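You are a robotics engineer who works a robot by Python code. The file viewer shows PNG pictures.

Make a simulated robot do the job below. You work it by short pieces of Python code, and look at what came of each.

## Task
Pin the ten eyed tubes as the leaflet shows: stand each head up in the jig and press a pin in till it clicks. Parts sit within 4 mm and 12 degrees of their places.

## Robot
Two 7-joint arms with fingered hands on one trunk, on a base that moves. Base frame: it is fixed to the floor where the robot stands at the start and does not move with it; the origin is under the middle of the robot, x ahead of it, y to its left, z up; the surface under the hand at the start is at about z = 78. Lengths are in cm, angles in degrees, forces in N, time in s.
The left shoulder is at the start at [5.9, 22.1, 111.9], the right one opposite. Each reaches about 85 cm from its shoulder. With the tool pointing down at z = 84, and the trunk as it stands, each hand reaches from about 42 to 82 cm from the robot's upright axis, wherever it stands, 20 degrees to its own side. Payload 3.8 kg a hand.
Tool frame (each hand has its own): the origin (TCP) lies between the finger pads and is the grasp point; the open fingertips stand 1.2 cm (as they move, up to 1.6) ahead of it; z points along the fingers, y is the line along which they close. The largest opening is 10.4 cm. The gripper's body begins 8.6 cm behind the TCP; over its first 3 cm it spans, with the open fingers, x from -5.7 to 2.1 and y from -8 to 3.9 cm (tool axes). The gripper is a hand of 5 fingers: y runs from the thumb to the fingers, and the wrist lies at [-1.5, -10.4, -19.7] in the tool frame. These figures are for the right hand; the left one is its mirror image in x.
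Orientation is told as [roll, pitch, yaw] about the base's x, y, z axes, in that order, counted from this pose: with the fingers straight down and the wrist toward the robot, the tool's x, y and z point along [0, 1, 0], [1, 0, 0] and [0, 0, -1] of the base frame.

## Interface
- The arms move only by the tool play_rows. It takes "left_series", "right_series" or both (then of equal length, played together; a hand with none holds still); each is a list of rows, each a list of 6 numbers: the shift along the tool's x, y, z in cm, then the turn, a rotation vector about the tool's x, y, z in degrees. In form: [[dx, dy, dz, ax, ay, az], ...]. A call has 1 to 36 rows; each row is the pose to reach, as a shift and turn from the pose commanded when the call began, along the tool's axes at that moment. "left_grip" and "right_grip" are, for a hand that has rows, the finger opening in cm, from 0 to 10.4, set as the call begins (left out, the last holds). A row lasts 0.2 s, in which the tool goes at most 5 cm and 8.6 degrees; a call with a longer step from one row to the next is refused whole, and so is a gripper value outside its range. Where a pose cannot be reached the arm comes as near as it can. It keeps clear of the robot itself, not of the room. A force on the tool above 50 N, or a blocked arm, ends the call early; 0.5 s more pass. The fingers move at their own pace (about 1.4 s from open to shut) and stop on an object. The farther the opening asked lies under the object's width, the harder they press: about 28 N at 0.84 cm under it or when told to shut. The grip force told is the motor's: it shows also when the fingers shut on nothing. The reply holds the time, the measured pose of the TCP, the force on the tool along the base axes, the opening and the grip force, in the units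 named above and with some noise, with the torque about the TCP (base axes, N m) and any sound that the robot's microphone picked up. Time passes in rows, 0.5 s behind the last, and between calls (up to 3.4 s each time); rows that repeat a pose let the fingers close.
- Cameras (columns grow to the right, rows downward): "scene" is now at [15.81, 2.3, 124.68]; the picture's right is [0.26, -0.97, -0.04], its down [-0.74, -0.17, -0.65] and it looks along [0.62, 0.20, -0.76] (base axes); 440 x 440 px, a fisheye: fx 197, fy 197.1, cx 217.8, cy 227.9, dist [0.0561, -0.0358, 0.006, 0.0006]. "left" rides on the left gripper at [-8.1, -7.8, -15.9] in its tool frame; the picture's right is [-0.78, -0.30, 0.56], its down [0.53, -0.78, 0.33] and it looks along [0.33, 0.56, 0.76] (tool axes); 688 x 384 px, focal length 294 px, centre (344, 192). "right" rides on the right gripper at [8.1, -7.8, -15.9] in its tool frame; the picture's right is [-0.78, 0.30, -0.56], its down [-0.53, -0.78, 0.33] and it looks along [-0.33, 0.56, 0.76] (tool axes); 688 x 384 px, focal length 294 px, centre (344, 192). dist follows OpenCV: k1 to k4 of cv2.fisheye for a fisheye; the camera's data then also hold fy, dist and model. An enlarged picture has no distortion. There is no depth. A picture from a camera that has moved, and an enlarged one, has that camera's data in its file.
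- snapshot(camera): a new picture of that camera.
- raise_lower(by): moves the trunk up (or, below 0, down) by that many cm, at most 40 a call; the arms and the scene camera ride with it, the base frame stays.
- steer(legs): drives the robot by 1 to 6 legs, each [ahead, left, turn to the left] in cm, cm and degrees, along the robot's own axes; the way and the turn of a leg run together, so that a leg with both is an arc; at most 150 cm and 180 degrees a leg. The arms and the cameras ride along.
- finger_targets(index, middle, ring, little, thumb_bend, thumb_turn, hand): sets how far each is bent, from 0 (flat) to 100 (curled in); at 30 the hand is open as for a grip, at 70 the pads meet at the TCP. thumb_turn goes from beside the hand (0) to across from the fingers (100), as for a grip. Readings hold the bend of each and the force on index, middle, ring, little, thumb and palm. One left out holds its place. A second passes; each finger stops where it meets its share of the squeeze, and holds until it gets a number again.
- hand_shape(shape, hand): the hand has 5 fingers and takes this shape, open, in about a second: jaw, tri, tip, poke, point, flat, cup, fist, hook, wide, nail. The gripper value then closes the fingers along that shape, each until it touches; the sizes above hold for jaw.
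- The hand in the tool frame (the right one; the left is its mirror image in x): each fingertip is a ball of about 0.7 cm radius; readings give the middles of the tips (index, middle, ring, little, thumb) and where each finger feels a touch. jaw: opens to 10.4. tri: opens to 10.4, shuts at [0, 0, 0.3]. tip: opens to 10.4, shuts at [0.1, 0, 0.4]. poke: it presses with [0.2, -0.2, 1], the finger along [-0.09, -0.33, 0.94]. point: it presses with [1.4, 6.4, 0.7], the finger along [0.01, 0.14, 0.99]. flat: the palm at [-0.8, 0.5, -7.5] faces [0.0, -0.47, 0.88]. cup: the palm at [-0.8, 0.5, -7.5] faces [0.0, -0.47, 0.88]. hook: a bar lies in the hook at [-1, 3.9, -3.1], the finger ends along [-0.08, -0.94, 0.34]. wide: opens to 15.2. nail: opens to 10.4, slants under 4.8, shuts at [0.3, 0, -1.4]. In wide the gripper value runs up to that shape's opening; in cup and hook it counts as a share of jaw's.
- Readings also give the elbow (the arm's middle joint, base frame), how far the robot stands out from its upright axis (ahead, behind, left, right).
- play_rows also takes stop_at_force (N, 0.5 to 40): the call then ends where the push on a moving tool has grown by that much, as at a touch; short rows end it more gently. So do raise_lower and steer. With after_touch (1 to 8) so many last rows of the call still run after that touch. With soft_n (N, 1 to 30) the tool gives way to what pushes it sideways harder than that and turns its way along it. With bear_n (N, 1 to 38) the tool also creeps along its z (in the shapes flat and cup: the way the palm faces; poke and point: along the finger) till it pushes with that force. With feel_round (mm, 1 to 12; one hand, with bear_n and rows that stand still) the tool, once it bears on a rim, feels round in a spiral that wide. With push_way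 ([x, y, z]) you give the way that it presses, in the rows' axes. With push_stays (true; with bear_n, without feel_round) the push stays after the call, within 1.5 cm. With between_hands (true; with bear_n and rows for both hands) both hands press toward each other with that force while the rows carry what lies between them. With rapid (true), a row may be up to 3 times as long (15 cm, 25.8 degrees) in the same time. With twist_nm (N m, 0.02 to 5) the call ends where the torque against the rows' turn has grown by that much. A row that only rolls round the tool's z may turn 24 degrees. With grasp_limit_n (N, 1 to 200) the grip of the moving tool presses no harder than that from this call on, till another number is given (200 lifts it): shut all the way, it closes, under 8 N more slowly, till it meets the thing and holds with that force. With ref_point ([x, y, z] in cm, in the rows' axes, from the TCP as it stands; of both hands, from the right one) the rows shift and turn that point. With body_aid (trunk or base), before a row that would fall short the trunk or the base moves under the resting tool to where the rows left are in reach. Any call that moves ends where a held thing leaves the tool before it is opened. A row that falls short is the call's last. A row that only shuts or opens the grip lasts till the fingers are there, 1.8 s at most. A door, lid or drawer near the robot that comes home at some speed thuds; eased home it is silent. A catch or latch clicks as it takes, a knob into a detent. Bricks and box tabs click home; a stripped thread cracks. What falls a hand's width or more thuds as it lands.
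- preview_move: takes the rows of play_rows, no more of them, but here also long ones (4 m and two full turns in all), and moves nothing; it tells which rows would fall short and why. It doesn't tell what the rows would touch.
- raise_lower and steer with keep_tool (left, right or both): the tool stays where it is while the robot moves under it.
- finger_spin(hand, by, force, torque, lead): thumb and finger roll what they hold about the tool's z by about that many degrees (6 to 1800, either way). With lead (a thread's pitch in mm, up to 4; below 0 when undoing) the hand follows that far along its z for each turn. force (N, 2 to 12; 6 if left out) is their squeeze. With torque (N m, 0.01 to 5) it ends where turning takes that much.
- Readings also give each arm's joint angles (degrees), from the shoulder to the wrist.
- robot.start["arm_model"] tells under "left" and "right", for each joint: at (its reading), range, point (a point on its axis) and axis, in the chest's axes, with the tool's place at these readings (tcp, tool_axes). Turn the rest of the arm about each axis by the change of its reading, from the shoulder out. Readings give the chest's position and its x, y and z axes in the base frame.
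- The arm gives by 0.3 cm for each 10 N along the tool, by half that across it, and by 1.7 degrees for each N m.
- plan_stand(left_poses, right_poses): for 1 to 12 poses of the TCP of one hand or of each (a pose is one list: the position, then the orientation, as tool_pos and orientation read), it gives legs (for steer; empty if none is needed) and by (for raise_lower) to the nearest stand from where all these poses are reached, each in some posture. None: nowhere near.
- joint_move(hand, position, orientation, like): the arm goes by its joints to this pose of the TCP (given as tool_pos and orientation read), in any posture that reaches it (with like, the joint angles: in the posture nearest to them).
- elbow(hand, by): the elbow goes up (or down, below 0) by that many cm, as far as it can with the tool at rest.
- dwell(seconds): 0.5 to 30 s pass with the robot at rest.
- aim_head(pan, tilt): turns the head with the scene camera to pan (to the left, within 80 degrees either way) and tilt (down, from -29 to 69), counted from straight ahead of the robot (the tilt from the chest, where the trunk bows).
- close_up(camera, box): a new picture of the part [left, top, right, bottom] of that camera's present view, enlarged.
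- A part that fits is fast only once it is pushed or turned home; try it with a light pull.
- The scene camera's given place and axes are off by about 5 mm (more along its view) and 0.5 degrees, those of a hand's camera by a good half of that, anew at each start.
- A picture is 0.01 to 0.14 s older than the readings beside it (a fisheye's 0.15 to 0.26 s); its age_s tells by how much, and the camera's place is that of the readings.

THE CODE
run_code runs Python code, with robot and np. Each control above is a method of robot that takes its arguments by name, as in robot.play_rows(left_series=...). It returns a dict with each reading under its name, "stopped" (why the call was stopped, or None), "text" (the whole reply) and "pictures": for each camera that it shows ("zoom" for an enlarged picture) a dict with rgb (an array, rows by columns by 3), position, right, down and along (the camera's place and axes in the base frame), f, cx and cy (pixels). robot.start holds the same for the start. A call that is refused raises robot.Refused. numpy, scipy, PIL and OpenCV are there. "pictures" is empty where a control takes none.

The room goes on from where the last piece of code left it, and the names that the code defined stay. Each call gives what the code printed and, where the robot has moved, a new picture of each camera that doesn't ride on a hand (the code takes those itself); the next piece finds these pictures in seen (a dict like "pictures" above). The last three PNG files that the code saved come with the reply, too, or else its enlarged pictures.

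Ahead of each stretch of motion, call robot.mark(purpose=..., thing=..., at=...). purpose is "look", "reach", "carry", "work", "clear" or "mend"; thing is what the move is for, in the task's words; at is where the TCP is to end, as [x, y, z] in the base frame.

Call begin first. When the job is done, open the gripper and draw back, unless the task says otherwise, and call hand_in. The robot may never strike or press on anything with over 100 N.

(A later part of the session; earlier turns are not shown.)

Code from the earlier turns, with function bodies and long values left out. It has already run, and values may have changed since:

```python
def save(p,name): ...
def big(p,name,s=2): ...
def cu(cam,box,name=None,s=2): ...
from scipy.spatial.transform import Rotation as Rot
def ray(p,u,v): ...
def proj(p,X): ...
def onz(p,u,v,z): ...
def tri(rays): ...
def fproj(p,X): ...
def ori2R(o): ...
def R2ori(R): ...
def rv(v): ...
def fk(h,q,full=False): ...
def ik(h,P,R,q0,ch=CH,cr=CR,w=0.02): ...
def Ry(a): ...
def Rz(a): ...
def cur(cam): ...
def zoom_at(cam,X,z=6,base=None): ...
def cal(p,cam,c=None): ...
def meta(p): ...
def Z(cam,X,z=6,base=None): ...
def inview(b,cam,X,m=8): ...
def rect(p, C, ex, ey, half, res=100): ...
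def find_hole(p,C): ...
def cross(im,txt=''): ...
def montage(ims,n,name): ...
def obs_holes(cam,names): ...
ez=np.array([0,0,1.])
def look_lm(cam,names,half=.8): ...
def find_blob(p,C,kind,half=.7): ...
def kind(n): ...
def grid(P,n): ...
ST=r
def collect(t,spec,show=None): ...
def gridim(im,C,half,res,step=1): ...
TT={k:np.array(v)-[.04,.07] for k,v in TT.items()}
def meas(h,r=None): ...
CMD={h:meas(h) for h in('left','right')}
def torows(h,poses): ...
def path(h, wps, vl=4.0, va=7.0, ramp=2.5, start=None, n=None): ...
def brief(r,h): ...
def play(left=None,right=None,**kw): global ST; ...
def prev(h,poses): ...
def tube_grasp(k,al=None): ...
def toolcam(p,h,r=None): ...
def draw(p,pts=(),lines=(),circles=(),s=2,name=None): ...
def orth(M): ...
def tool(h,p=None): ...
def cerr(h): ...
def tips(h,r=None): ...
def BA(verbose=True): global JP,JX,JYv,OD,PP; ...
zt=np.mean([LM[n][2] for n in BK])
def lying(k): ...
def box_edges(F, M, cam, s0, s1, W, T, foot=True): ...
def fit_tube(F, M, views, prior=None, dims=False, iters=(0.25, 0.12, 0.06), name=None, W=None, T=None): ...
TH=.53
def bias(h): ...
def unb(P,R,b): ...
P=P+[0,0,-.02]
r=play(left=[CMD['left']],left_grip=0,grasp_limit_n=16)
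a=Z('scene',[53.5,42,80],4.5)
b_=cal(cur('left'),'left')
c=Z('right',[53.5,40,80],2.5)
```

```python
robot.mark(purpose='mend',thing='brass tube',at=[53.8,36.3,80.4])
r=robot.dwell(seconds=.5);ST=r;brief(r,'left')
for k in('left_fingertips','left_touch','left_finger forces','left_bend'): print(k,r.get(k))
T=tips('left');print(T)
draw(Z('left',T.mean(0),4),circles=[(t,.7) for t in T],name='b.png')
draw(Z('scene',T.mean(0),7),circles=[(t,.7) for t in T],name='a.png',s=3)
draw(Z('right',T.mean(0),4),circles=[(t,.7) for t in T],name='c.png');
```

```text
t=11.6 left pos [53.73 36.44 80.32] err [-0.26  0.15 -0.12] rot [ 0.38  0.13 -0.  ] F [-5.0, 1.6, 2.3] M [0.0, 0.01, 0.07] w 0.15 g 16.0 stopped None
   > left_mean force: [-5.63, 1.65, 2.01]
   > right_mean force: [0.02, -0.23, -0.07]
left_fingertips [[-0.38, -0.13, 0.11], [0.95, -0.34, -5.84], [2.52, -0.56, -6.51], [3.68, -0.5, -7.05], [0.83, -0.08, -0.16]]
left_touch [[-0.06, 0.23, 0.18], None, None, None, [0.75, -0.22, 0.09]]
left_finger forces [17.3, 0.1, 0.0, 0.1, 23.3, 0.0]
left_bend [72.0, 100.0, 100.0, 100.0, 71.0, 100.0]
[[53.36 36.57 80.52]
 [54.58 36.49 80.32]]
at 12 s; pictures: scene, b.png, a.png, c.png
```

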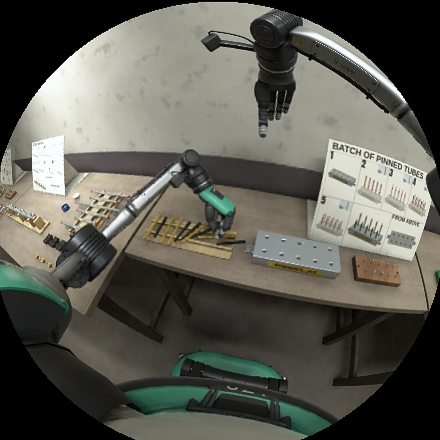

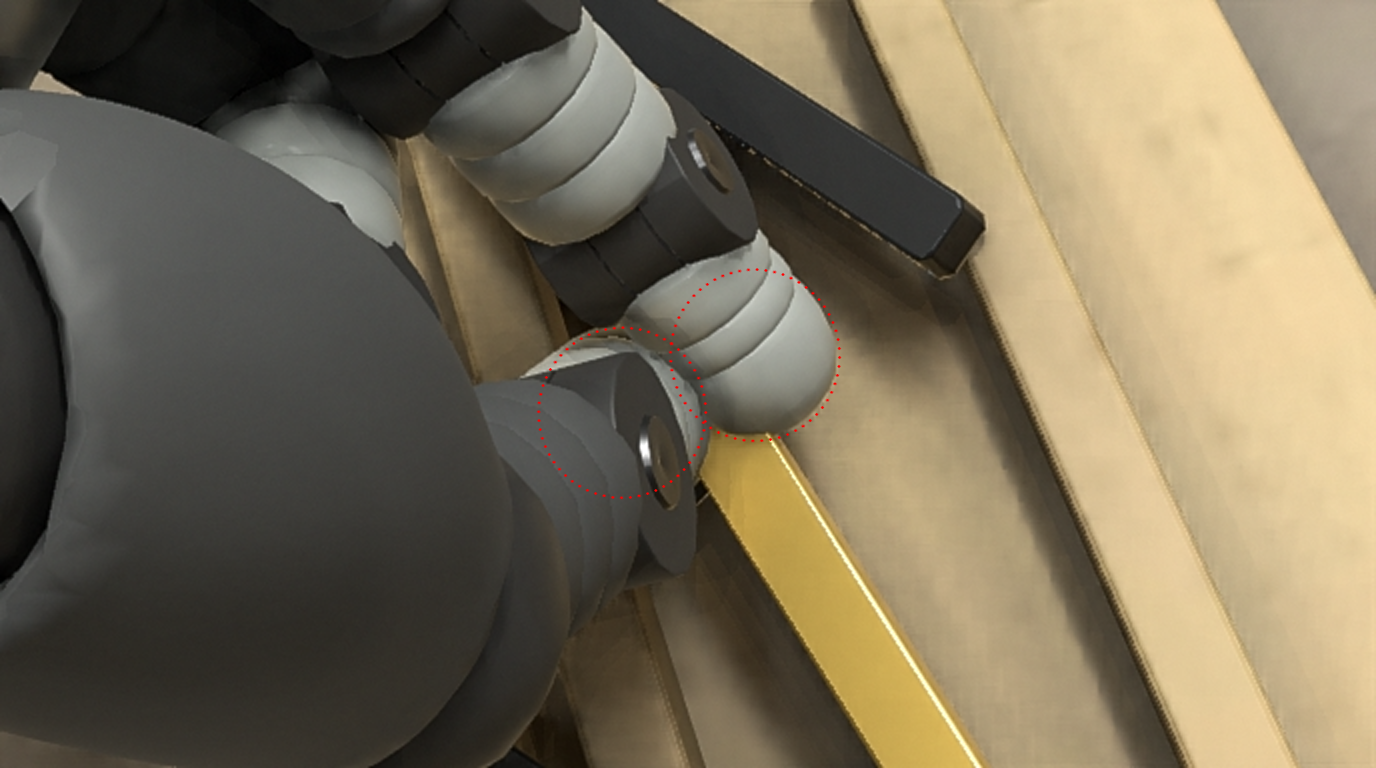

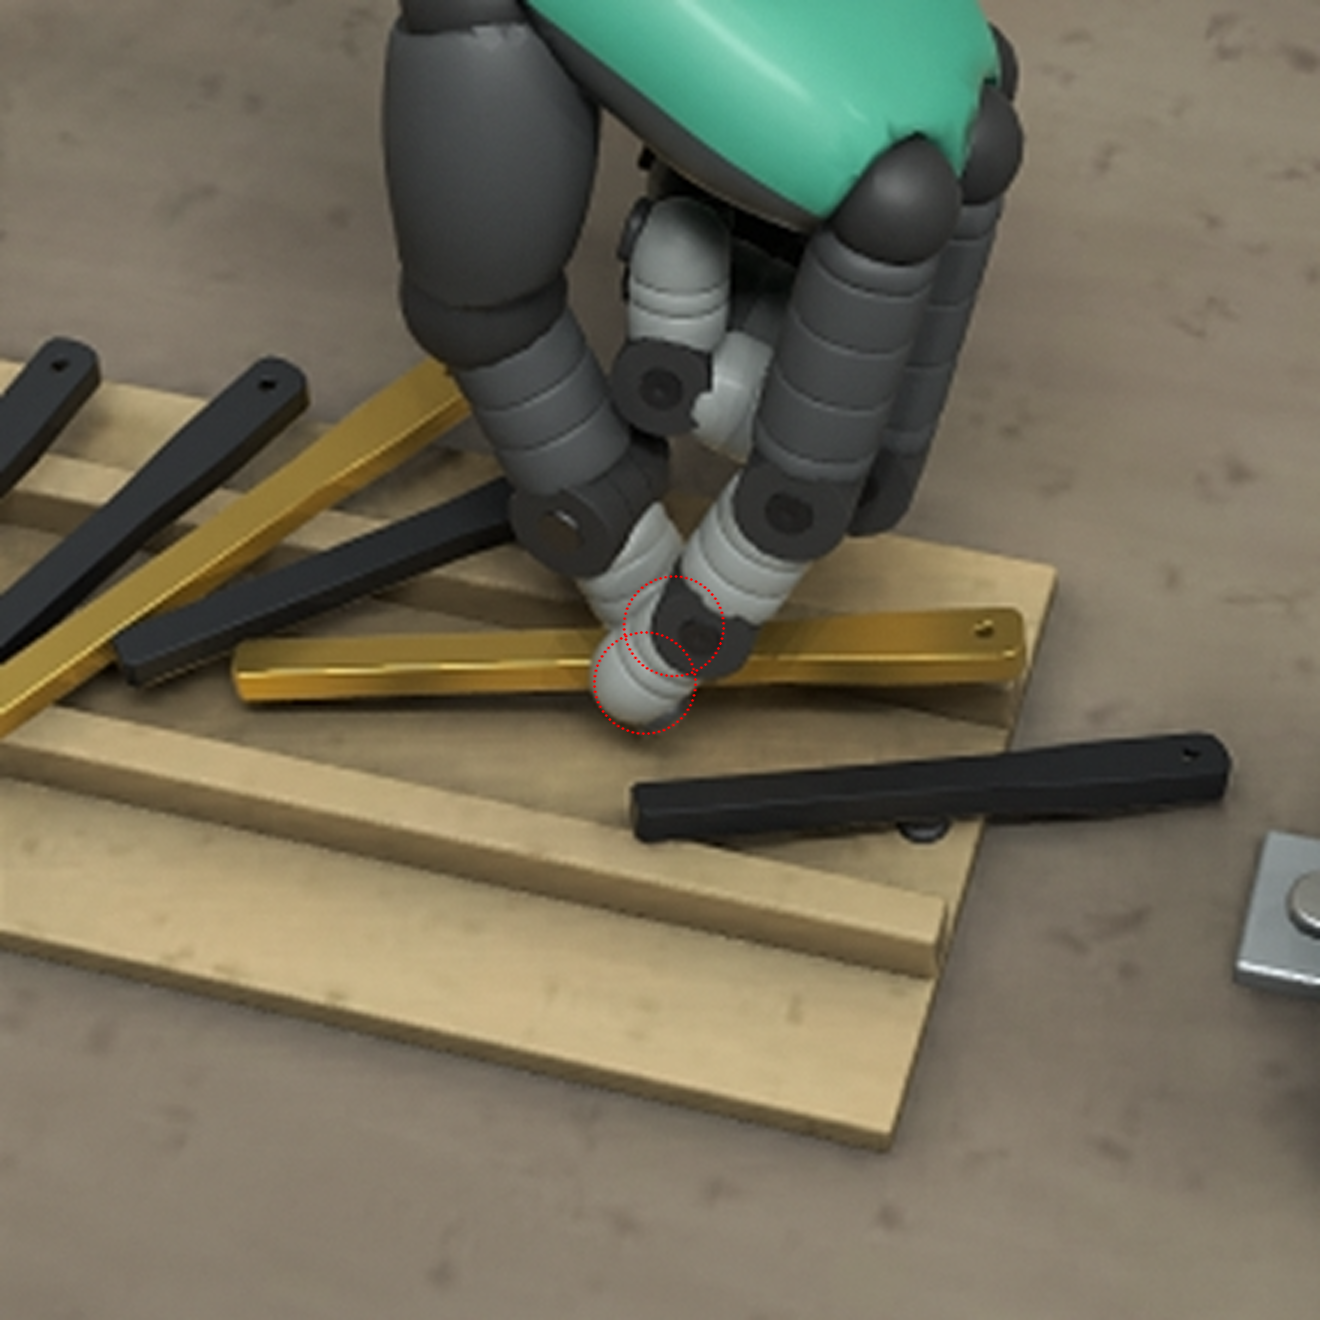

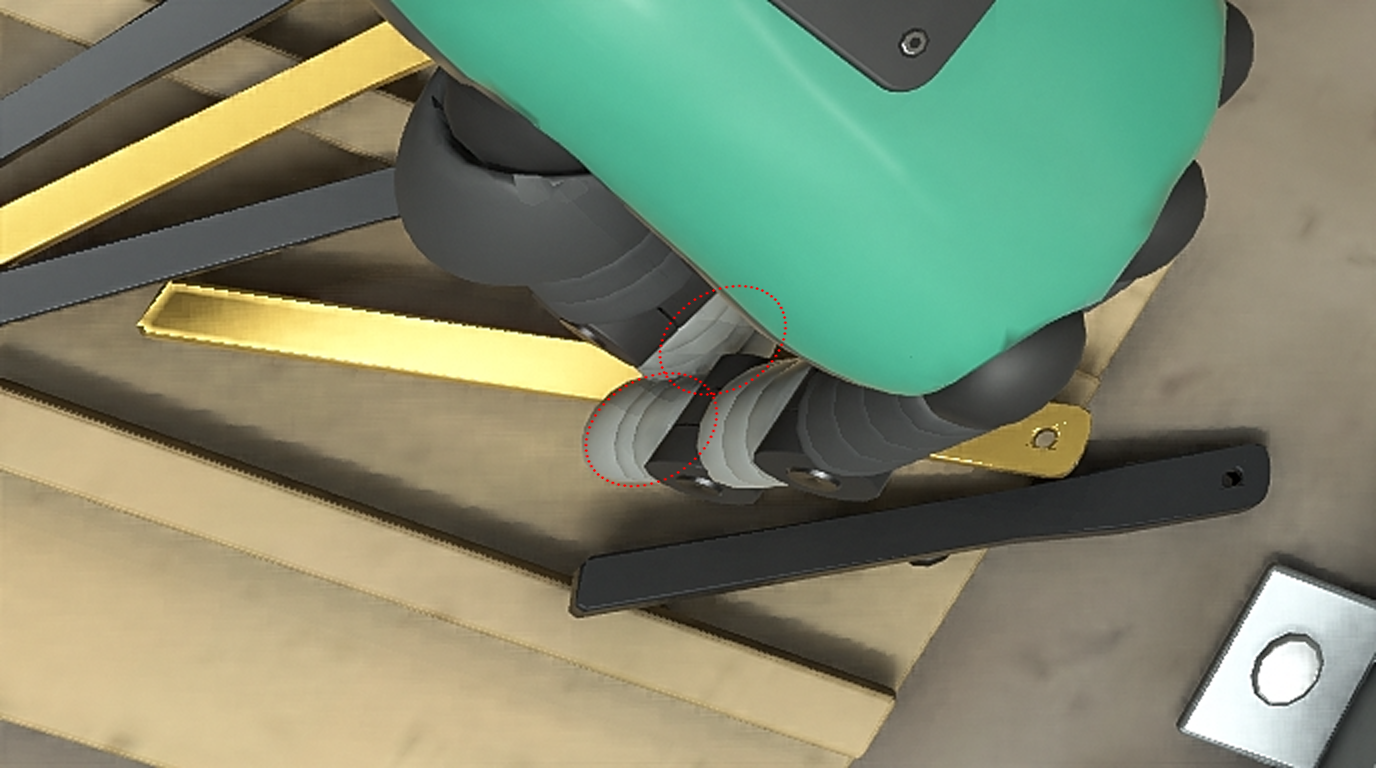

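```python
Pc,Rc=CMD['left']
robot.mark(purpose='mend',thing='brass tube',at=[float(v) for v in Pc+[-.2,0,2.8]])
r=play(left=path('left',[(Pc+[-.2,0,2.8],Rc)],vl=1.2))
for k in('left_fingertips','left_touch','left_finger forces','left_bend'): print(k,r.get(k))
T=tips('left');print(T)
draw(Z('left',T.mean(0),2.5),circles=[(t,.7) for t in T],name='b.png')
draw(Z('scene',T.mean(0),6),circles=[(t,.7) for t in T],name='a.png',s=3);
```

```text
t=13.2 left pos [53.77 36.2  83.43] err [-0.02 -0.09  0.19] rot [ 0.18 -0.06 -0.  ] F [-0.1, 0.4, 0.0] M [0.01, -0.03, 0.01] w 0.17 g 16.6 stopped None
   > left joints allow a turn about the tool's z of: [50.0, -220.0]
left_fingertips [[-0.53, -1.11, -0.3], [0.89, -0.24, -5.88], [2.59, -0.41, -6.48], [3.71, -0.59, -7.13], [0.61, 0.6, -0.37]]
left_touch [[0.0, -0.38, -0.25], None, None, None, None]
left_finger forces [3.6, 0.0, 0.0, 0.1, 0.1, 0.0]
left_bend [76.0, 100.0, 100.0, 100.0, 74.0, 100.0]
[[53.44 37.34 83.87]
 [54.48 35.61 83.51]]
at 13 s; pictures: scene, b.png, a.png
```

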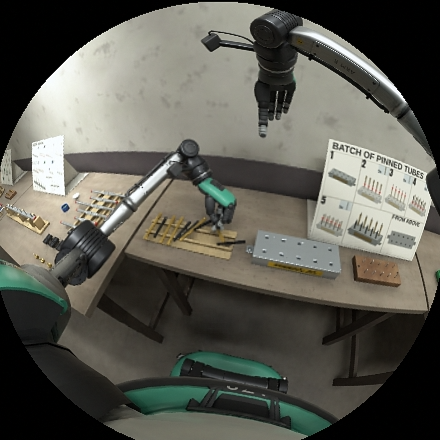

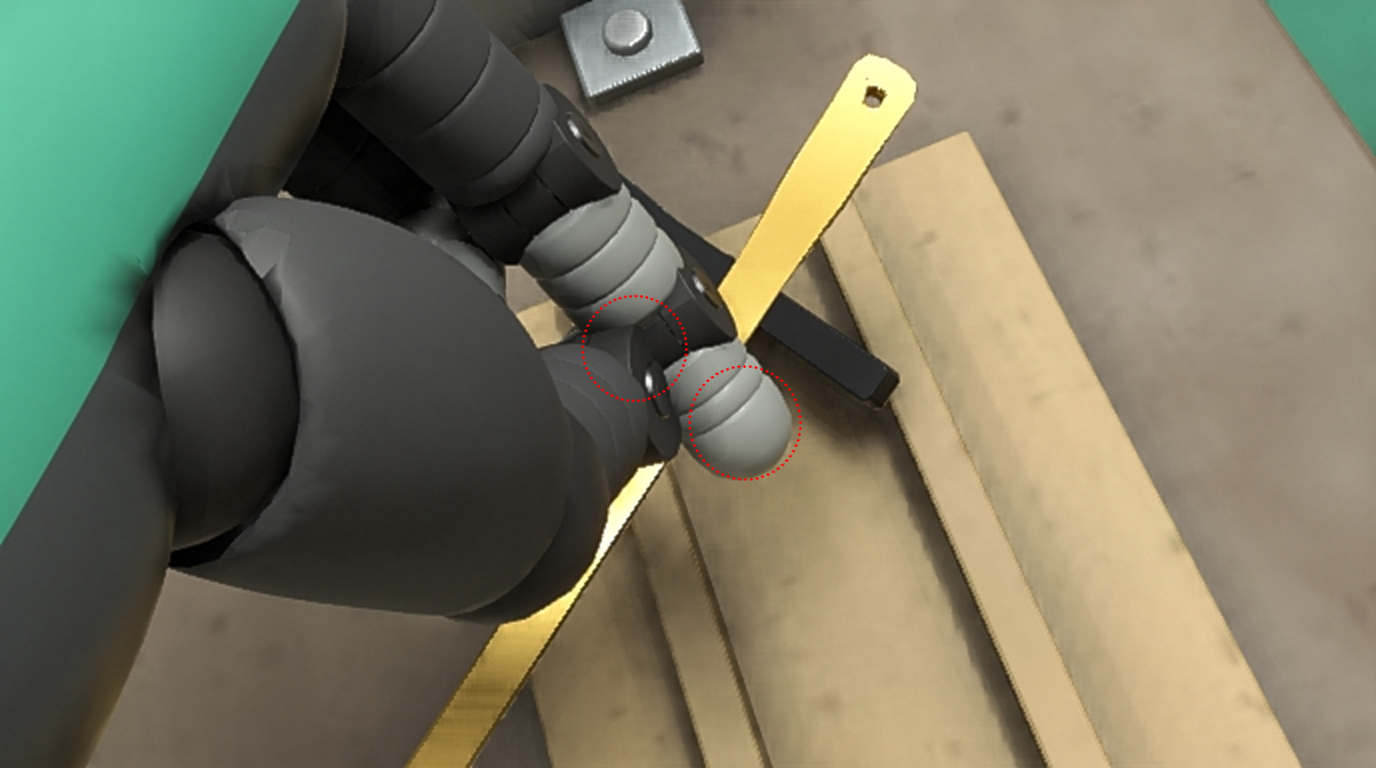

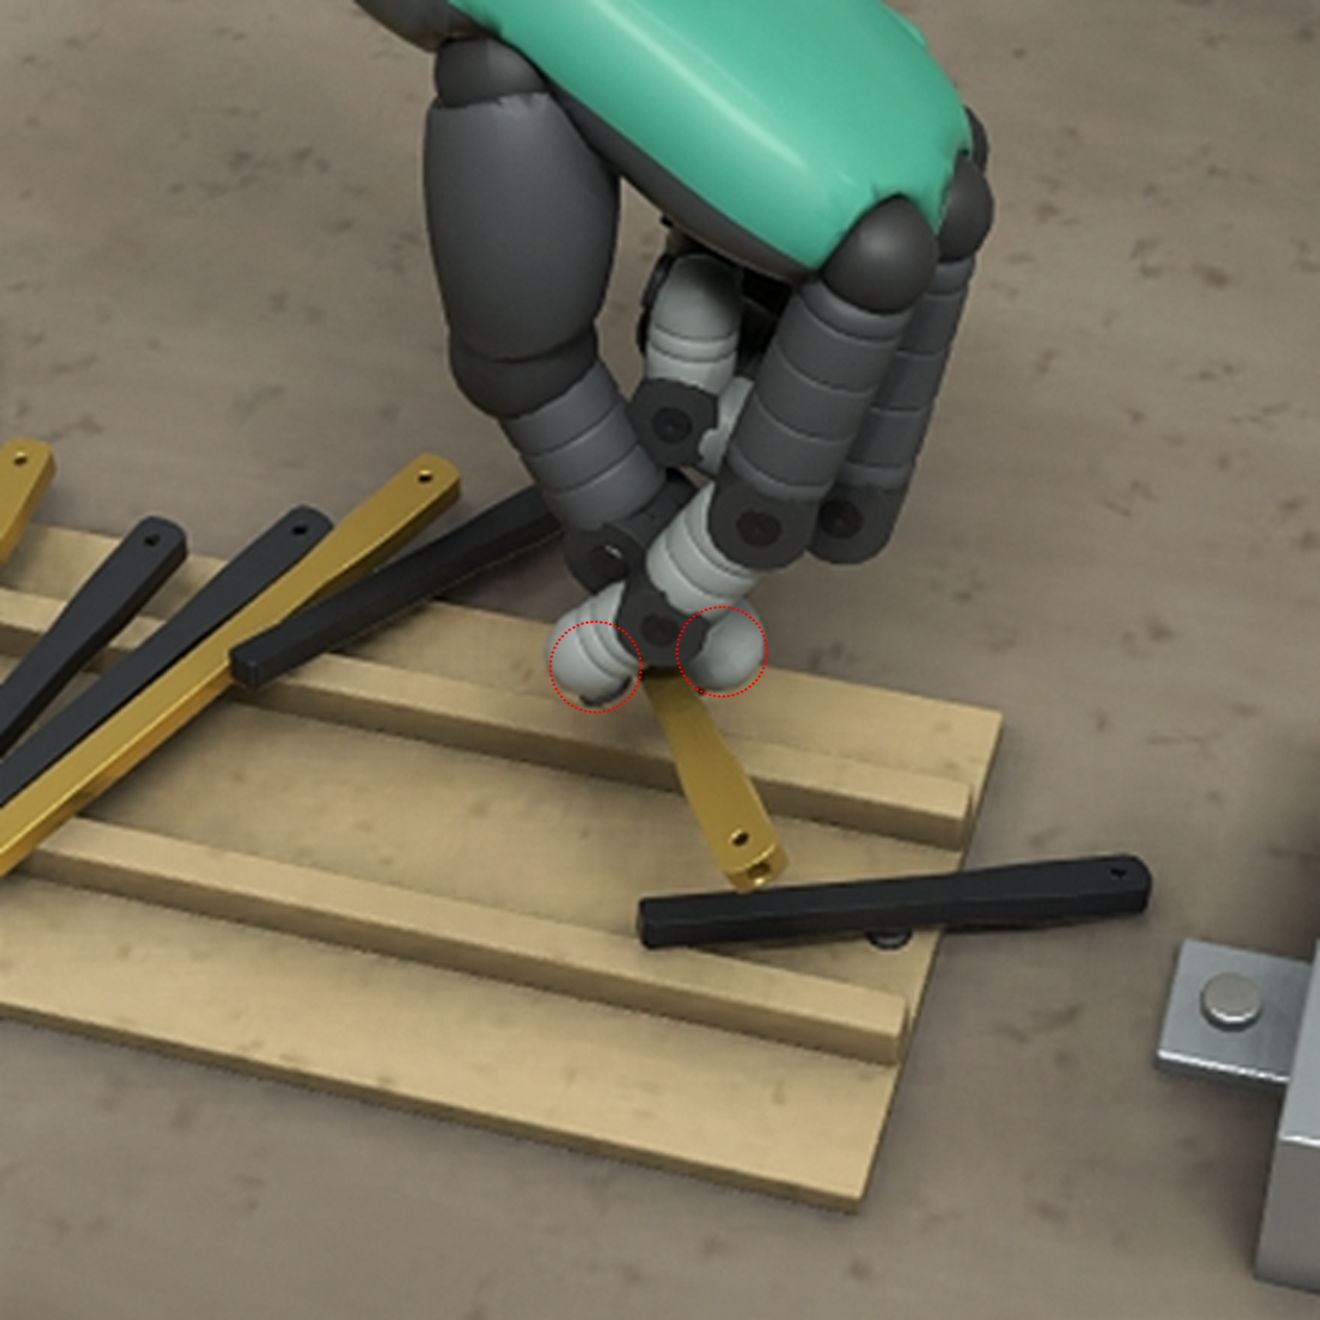

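```python
a=Z('scene',[54.5,41,80],4.5);big(a,'a.png',3);b_=cal(cur('left'),'left');big(b_,'b.png');c=Z('right',[54.5,40,80],2.2);big(c,'c.png')
```

```text
at 13 s; pictures: a.png, b.png, c.png
```

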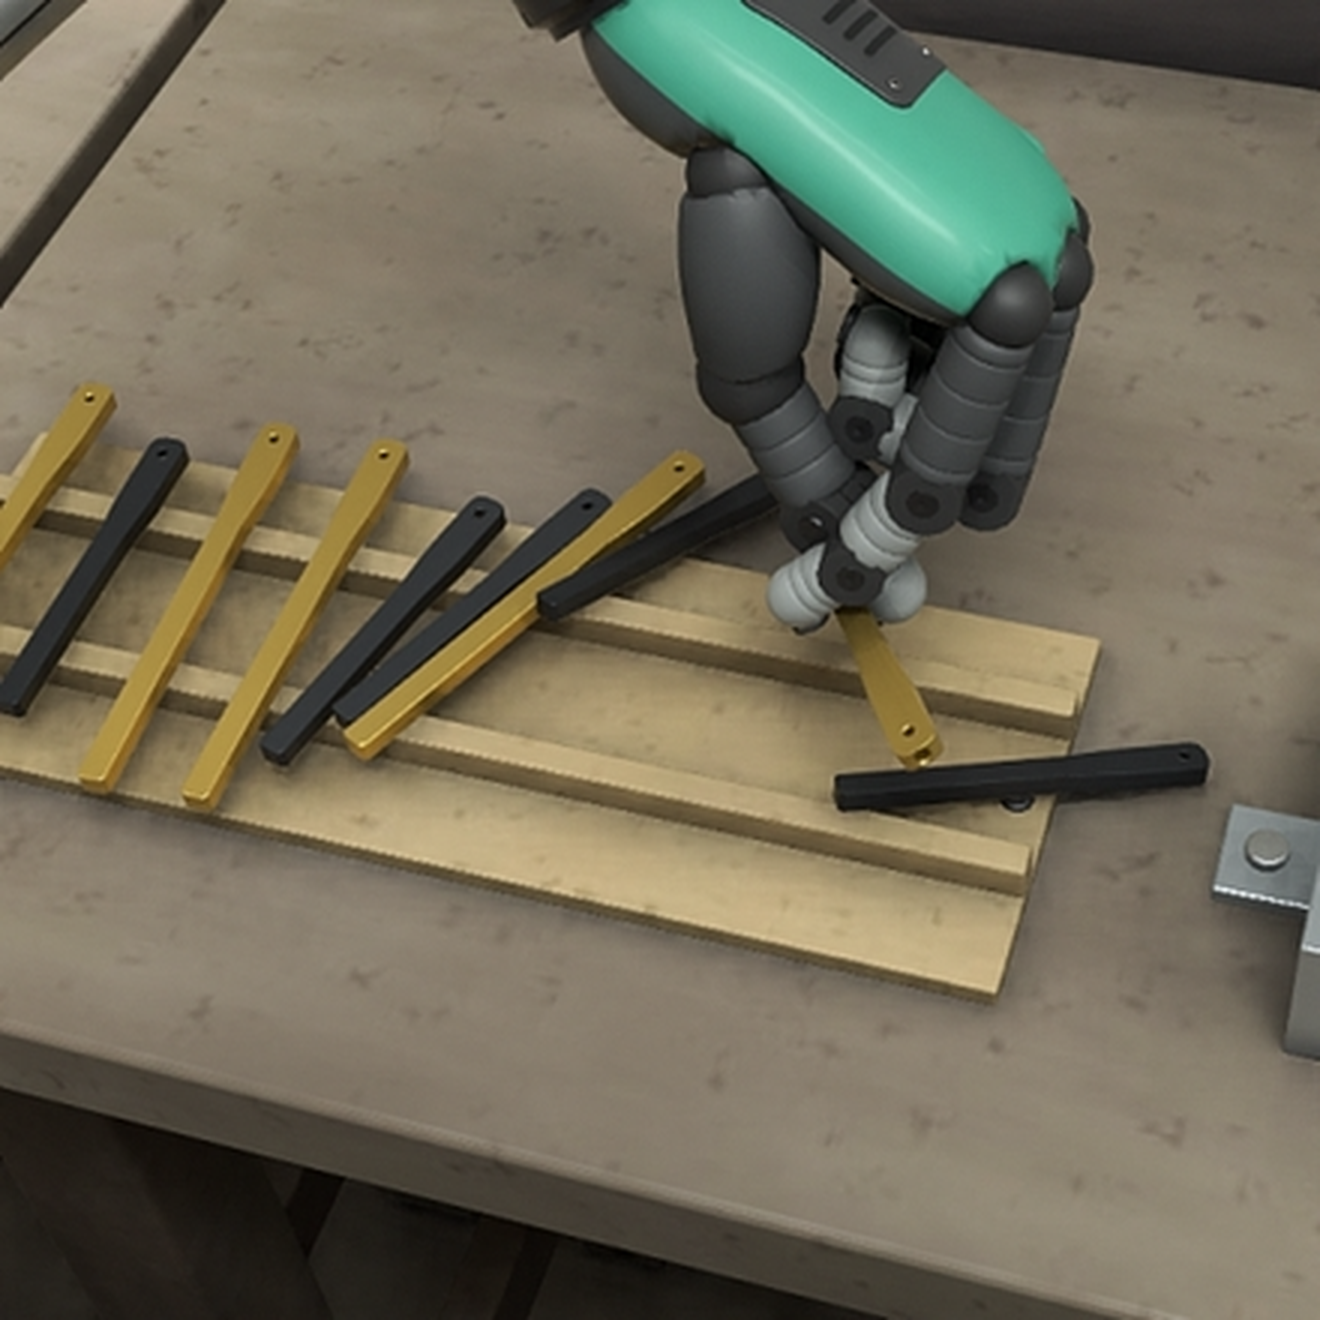

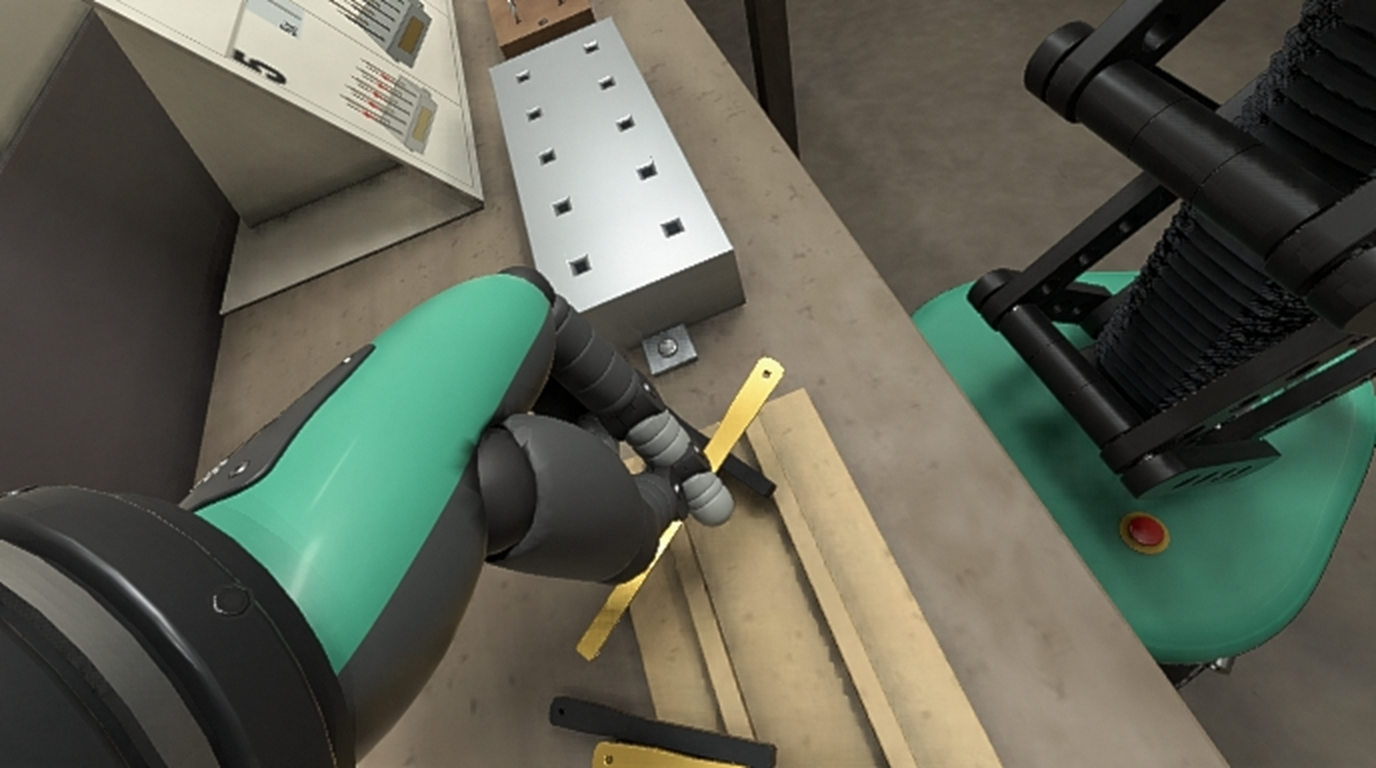

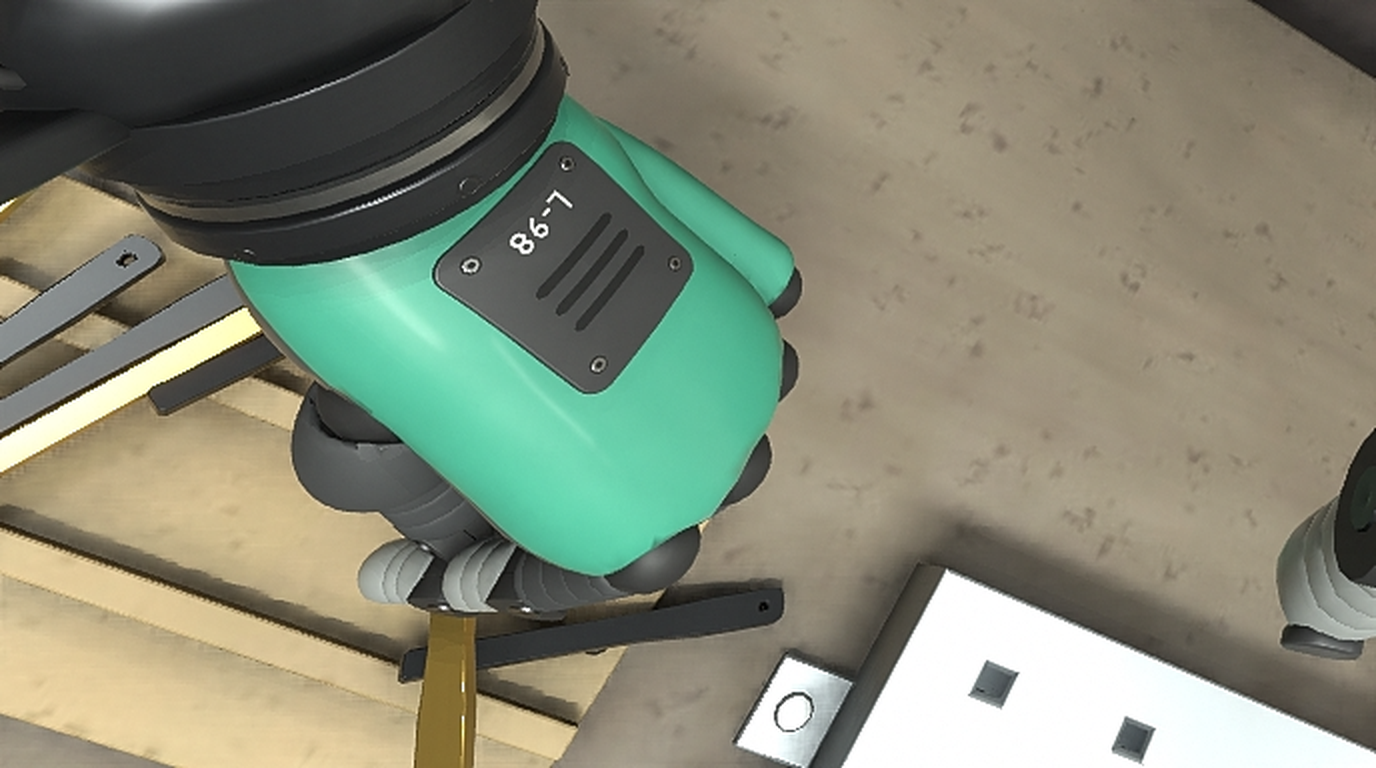

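```python
E8,e_=tri([ray(a,908/3,731/3),ray(b_,766/2,373/2)]);print('eye8',E8,e_)
for z in (82.8,83.1,83.4,83.7,84): 
    Fp=onz(b_,586/2,655/2,z);print(z,Fp,np.linalg.norm(Fp-E8))
print('t7 foot',tri([ray(a,543/3,598/3),ray(b_,774/2,752/2),ray(c,156/2,398/2)]),'eye',onz(b_,562/2,712/2,78.85))
print('t6 eye',tri([ray(a,679/3,467/3),ray(b_,609/2,759/2)]),'foot',onz(a,356/3,737/3,zt))
print('t5 eye',onz(a,587/3,504/3,zt),'foot',onz(a,343/3,708/3,zt))
print('t4 eye',onz(a,480/3,513/3,zt),'foot',onz(a,274/3,745/3,zt))
print('t3 eye',onz(a,383/3,455/3,zt),'foot',onz(a,198/3,793/3,zt),TT[3])
pc=cur('left')['position'];Pt,Rt=tool('left')
ln=[(pc,pc+3*Rt[:,i]) for i in range(3)]
draw(Z('scene',pc,4),lines=ln,pts=[pc+3*Rt[:,0]],name='a.png')
pc=cur('right')['position'];Pt,Rt=tool('right')
draw(Z('scene',pc,5),lines=[(pc,pc+3*Rt[:,i]) for i in range(3)],pts=[pc+3*Rt[:,0]],name='b.png')
pc=cur('left')['position'];Pt,Rt=tool('left')
draw(cal(cur('right'),'right'),lines=ln,pts=[pc+3*Rt[:,0]],name='c.png');
```

```text
eye8 [50.17 34.15 84.68] [0.053, 0.053]
82.8 [58.92 39.8  82.8 ] 10.581125426503677
83.1 [58.82 39.87 83.1 ] 10.485842525660942
83.4 [58.71 39.95 83.4 ] 10.399906160980276
83.7 [58.61 40.02 83.7 ] 10.323549745320703
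84 [58.51 40.09 84.  ] 10.256987229869509
t7 foot (array([54.77, 44.06, 80.81]), [0.082, 0.125, 0.128]) eye [61.61 40.34 78.85]
t6 eye (array([59.71, 42.47, 80.49]), [0.01, 0.01]) foot [50.29 47.03 80.37]
t5 eye [58.15 44.31 80.37] foot [50.99 47.63 80.37]
t4 eye [57.29 46.73 80.37] foot [49.65 48.74 80.37]
t3 eye [58.56 49.75 80.37] foot [48.04 49.84 80.37] [[58.57 49.7 ]
 [47.99 49.92]]
at 13 s; pictures: a.png, b.png, c.png
```

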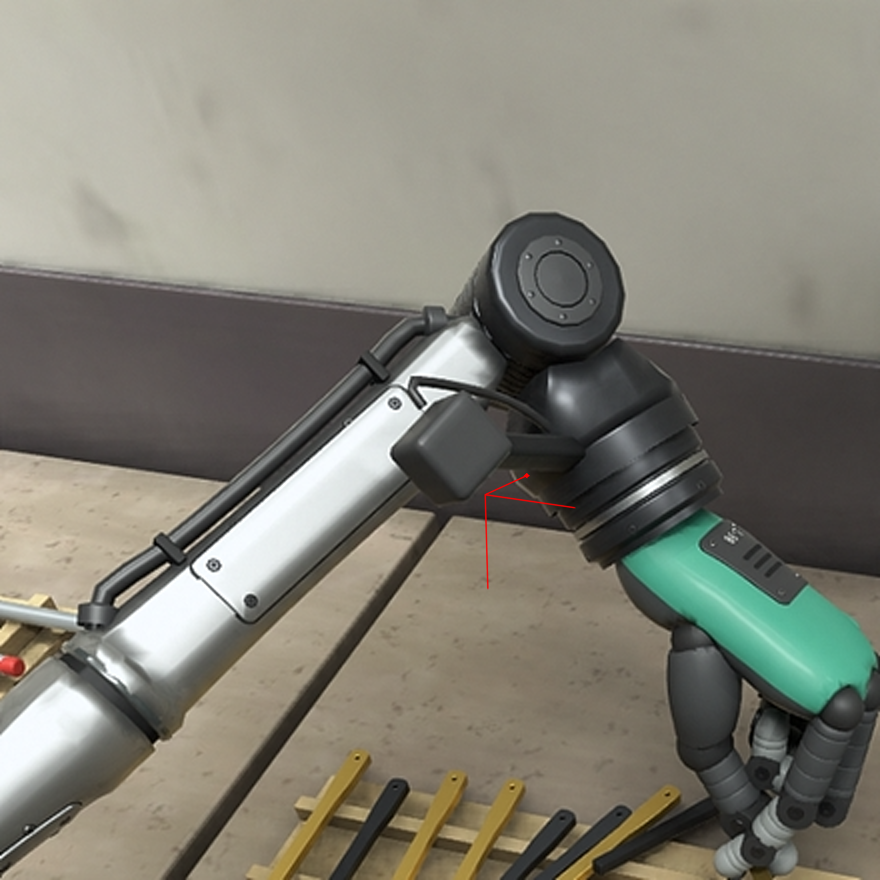

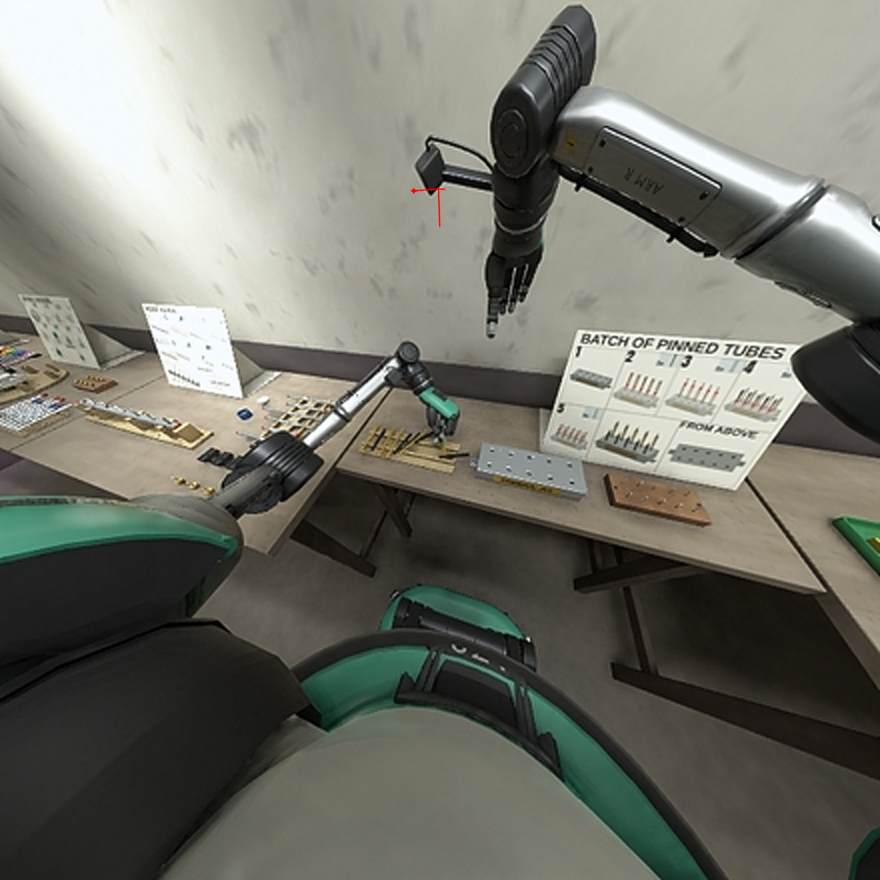

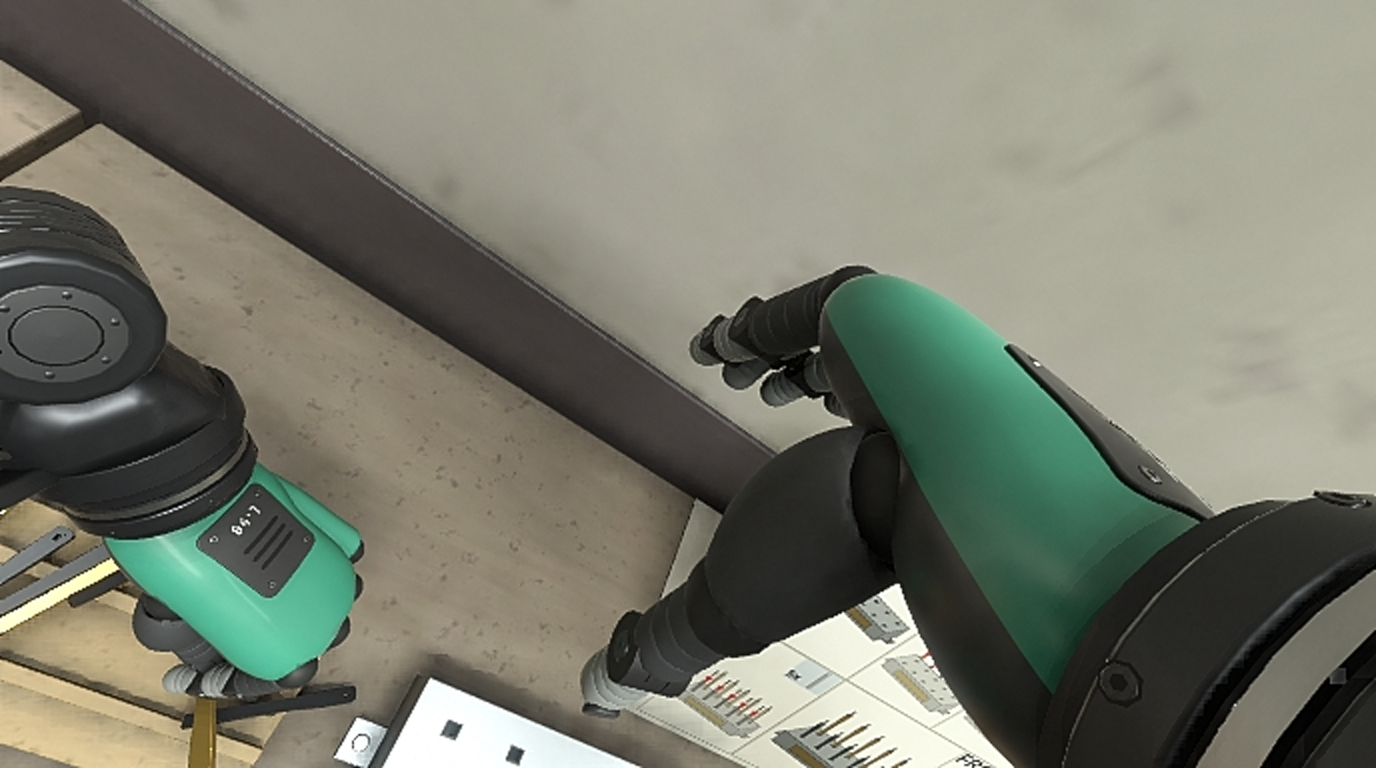

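```python
Pt,Rt=tool('left')
Ft=np.array([58.88,39.83,82.92]);u=(E8-Ft)/np.linalg.norm(E8-Ft)
T=tips('left');w=T[0]-T[1];w-=u*(w@u);w/=np.linalg.norm(w)
n=np.cross(u,w)
if n[2]<0: w=-w;n=-n
Mc=np.stack([u,w,n],1);print(Mc)
Gc=Ft+u*((T.mean(0)-Ft)@u)-n*TH/2;print(Gc,T.mean(0),(T.mean(0)-Ft)@u)
w0=np.cross(ez,u);w0/=np.linalg.norm(w0);wm=(w+w0);wm/=np.linalg.norm(wm)
Mc=np.stack([u,wm,np.cross(u,wm)],1)
Dr=Rz(-1.2)@Mc.T
Rn=Dr@Rt;Gn=np.array([53.9,37.9,zt-TH/2])
Pn=Gn+Dr@(Pt-Gc);print(Pn,R2ori(Rn),np.degrees(Rot.from_matrix(Dr).as_rotvec()))
pa=path('left',[(Pn+[0,0,3.0],Rn)],va=8);prev('left',pa)
print(Rn[:,2],Pn+Rn@np.array([1.5,-13.7,-24.1]),Pn+Rn@np.array([-13,-9,-15]))
```

```text
[[-0.83  0.51  0.24]
 [-0.54 -0.84 -0.06]
 [ 0.17 -0.18  0.97]]
[53.86 36.62 83.66] [53.96 36.48 83.69] 5.998007667595399
[54.13 38.21 79.82] [-10.86   1.3   54.9 ] [ 14.17  -3.09 145.57]
21 every row is in reach
left fingertips at the last pose, as now bent (base frame): [[53.8, 37.1, 83.2], [52.4, 39.3, 88.4], [50.9, 40.1, 88.7], [49.8, 40.7, 89.1], [53.9, 39.1, 83.0]]
[ 0.14 -0.13 -0.98] [ 41.64  30.9  103.51] [57.31 25.45 97.2 ]
at 13 s; pictures: scene
```

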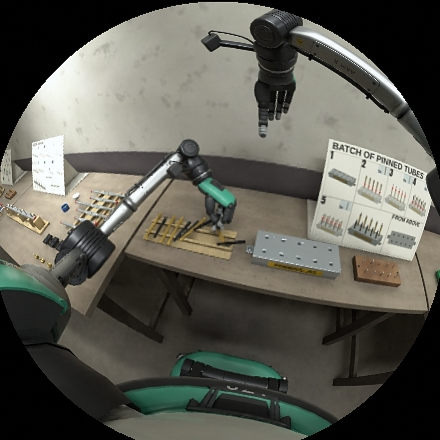

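```python
robot.mark(purpose='mend',thing='brass tube',at=[float(v) for v in Pn])
pa=path('left',[(Pn+[0,0,2.6],Rn)],va=8,ramp=3)
r=play(left=pa);cerr('left')
for k in('left_fingertips','left_touch','left_finger forces','left_bend','left_joint angles'): print(k,r.get(k))
a=Z('scene',[54.5,41,80],4.5);big(a,'a.png',3);b_=Z('left',Pn+[0,0,2],1.6);big(b_,'b.png');c=Z('right',[54.5,40,80],2.2);big(c,'c.png')
```

```text
t=17.9 left pos [54.09 38.14 82.52] err [-0.04 -0.07  0.1 ] rot [-0.1   0.03 -0.2 ] F [0.1, -0.9, -0.5] M [-0.04, 0.01, -0.04] w 0.17 g 15.9 stopped None
   > left joints allow a turn about the tool's z of: [280.0, 0.0]
left rest [54.23 38.13 82.58] err [ 0.1  -0.08  0.17] rot [-0.08 -0.07 -0.2 ]
left_fingertips [[-0.53, -1.11, -0.3], [0.89, -0.24, -5.88], [2.59, -0.41, -6.48], [3.71, -0.59, -7.13], [0.61, 0.6, -0.37]]
left_touch [[0.02, -0.5, -0.38], None, None, None, None]
left_finger forces [3.1, 0.1, 0.0, 0.0, 0.0, 0.0]
left_bend [76.0, 100.0, 100.0, 100.0, 74.0, 100.0]
left_joint angles [37.7, 27.0, -42.0, 118.8, 1.9, -114.5, 96.1]
at 18 s; pictures: scene, a.png, b.png, c.png
```

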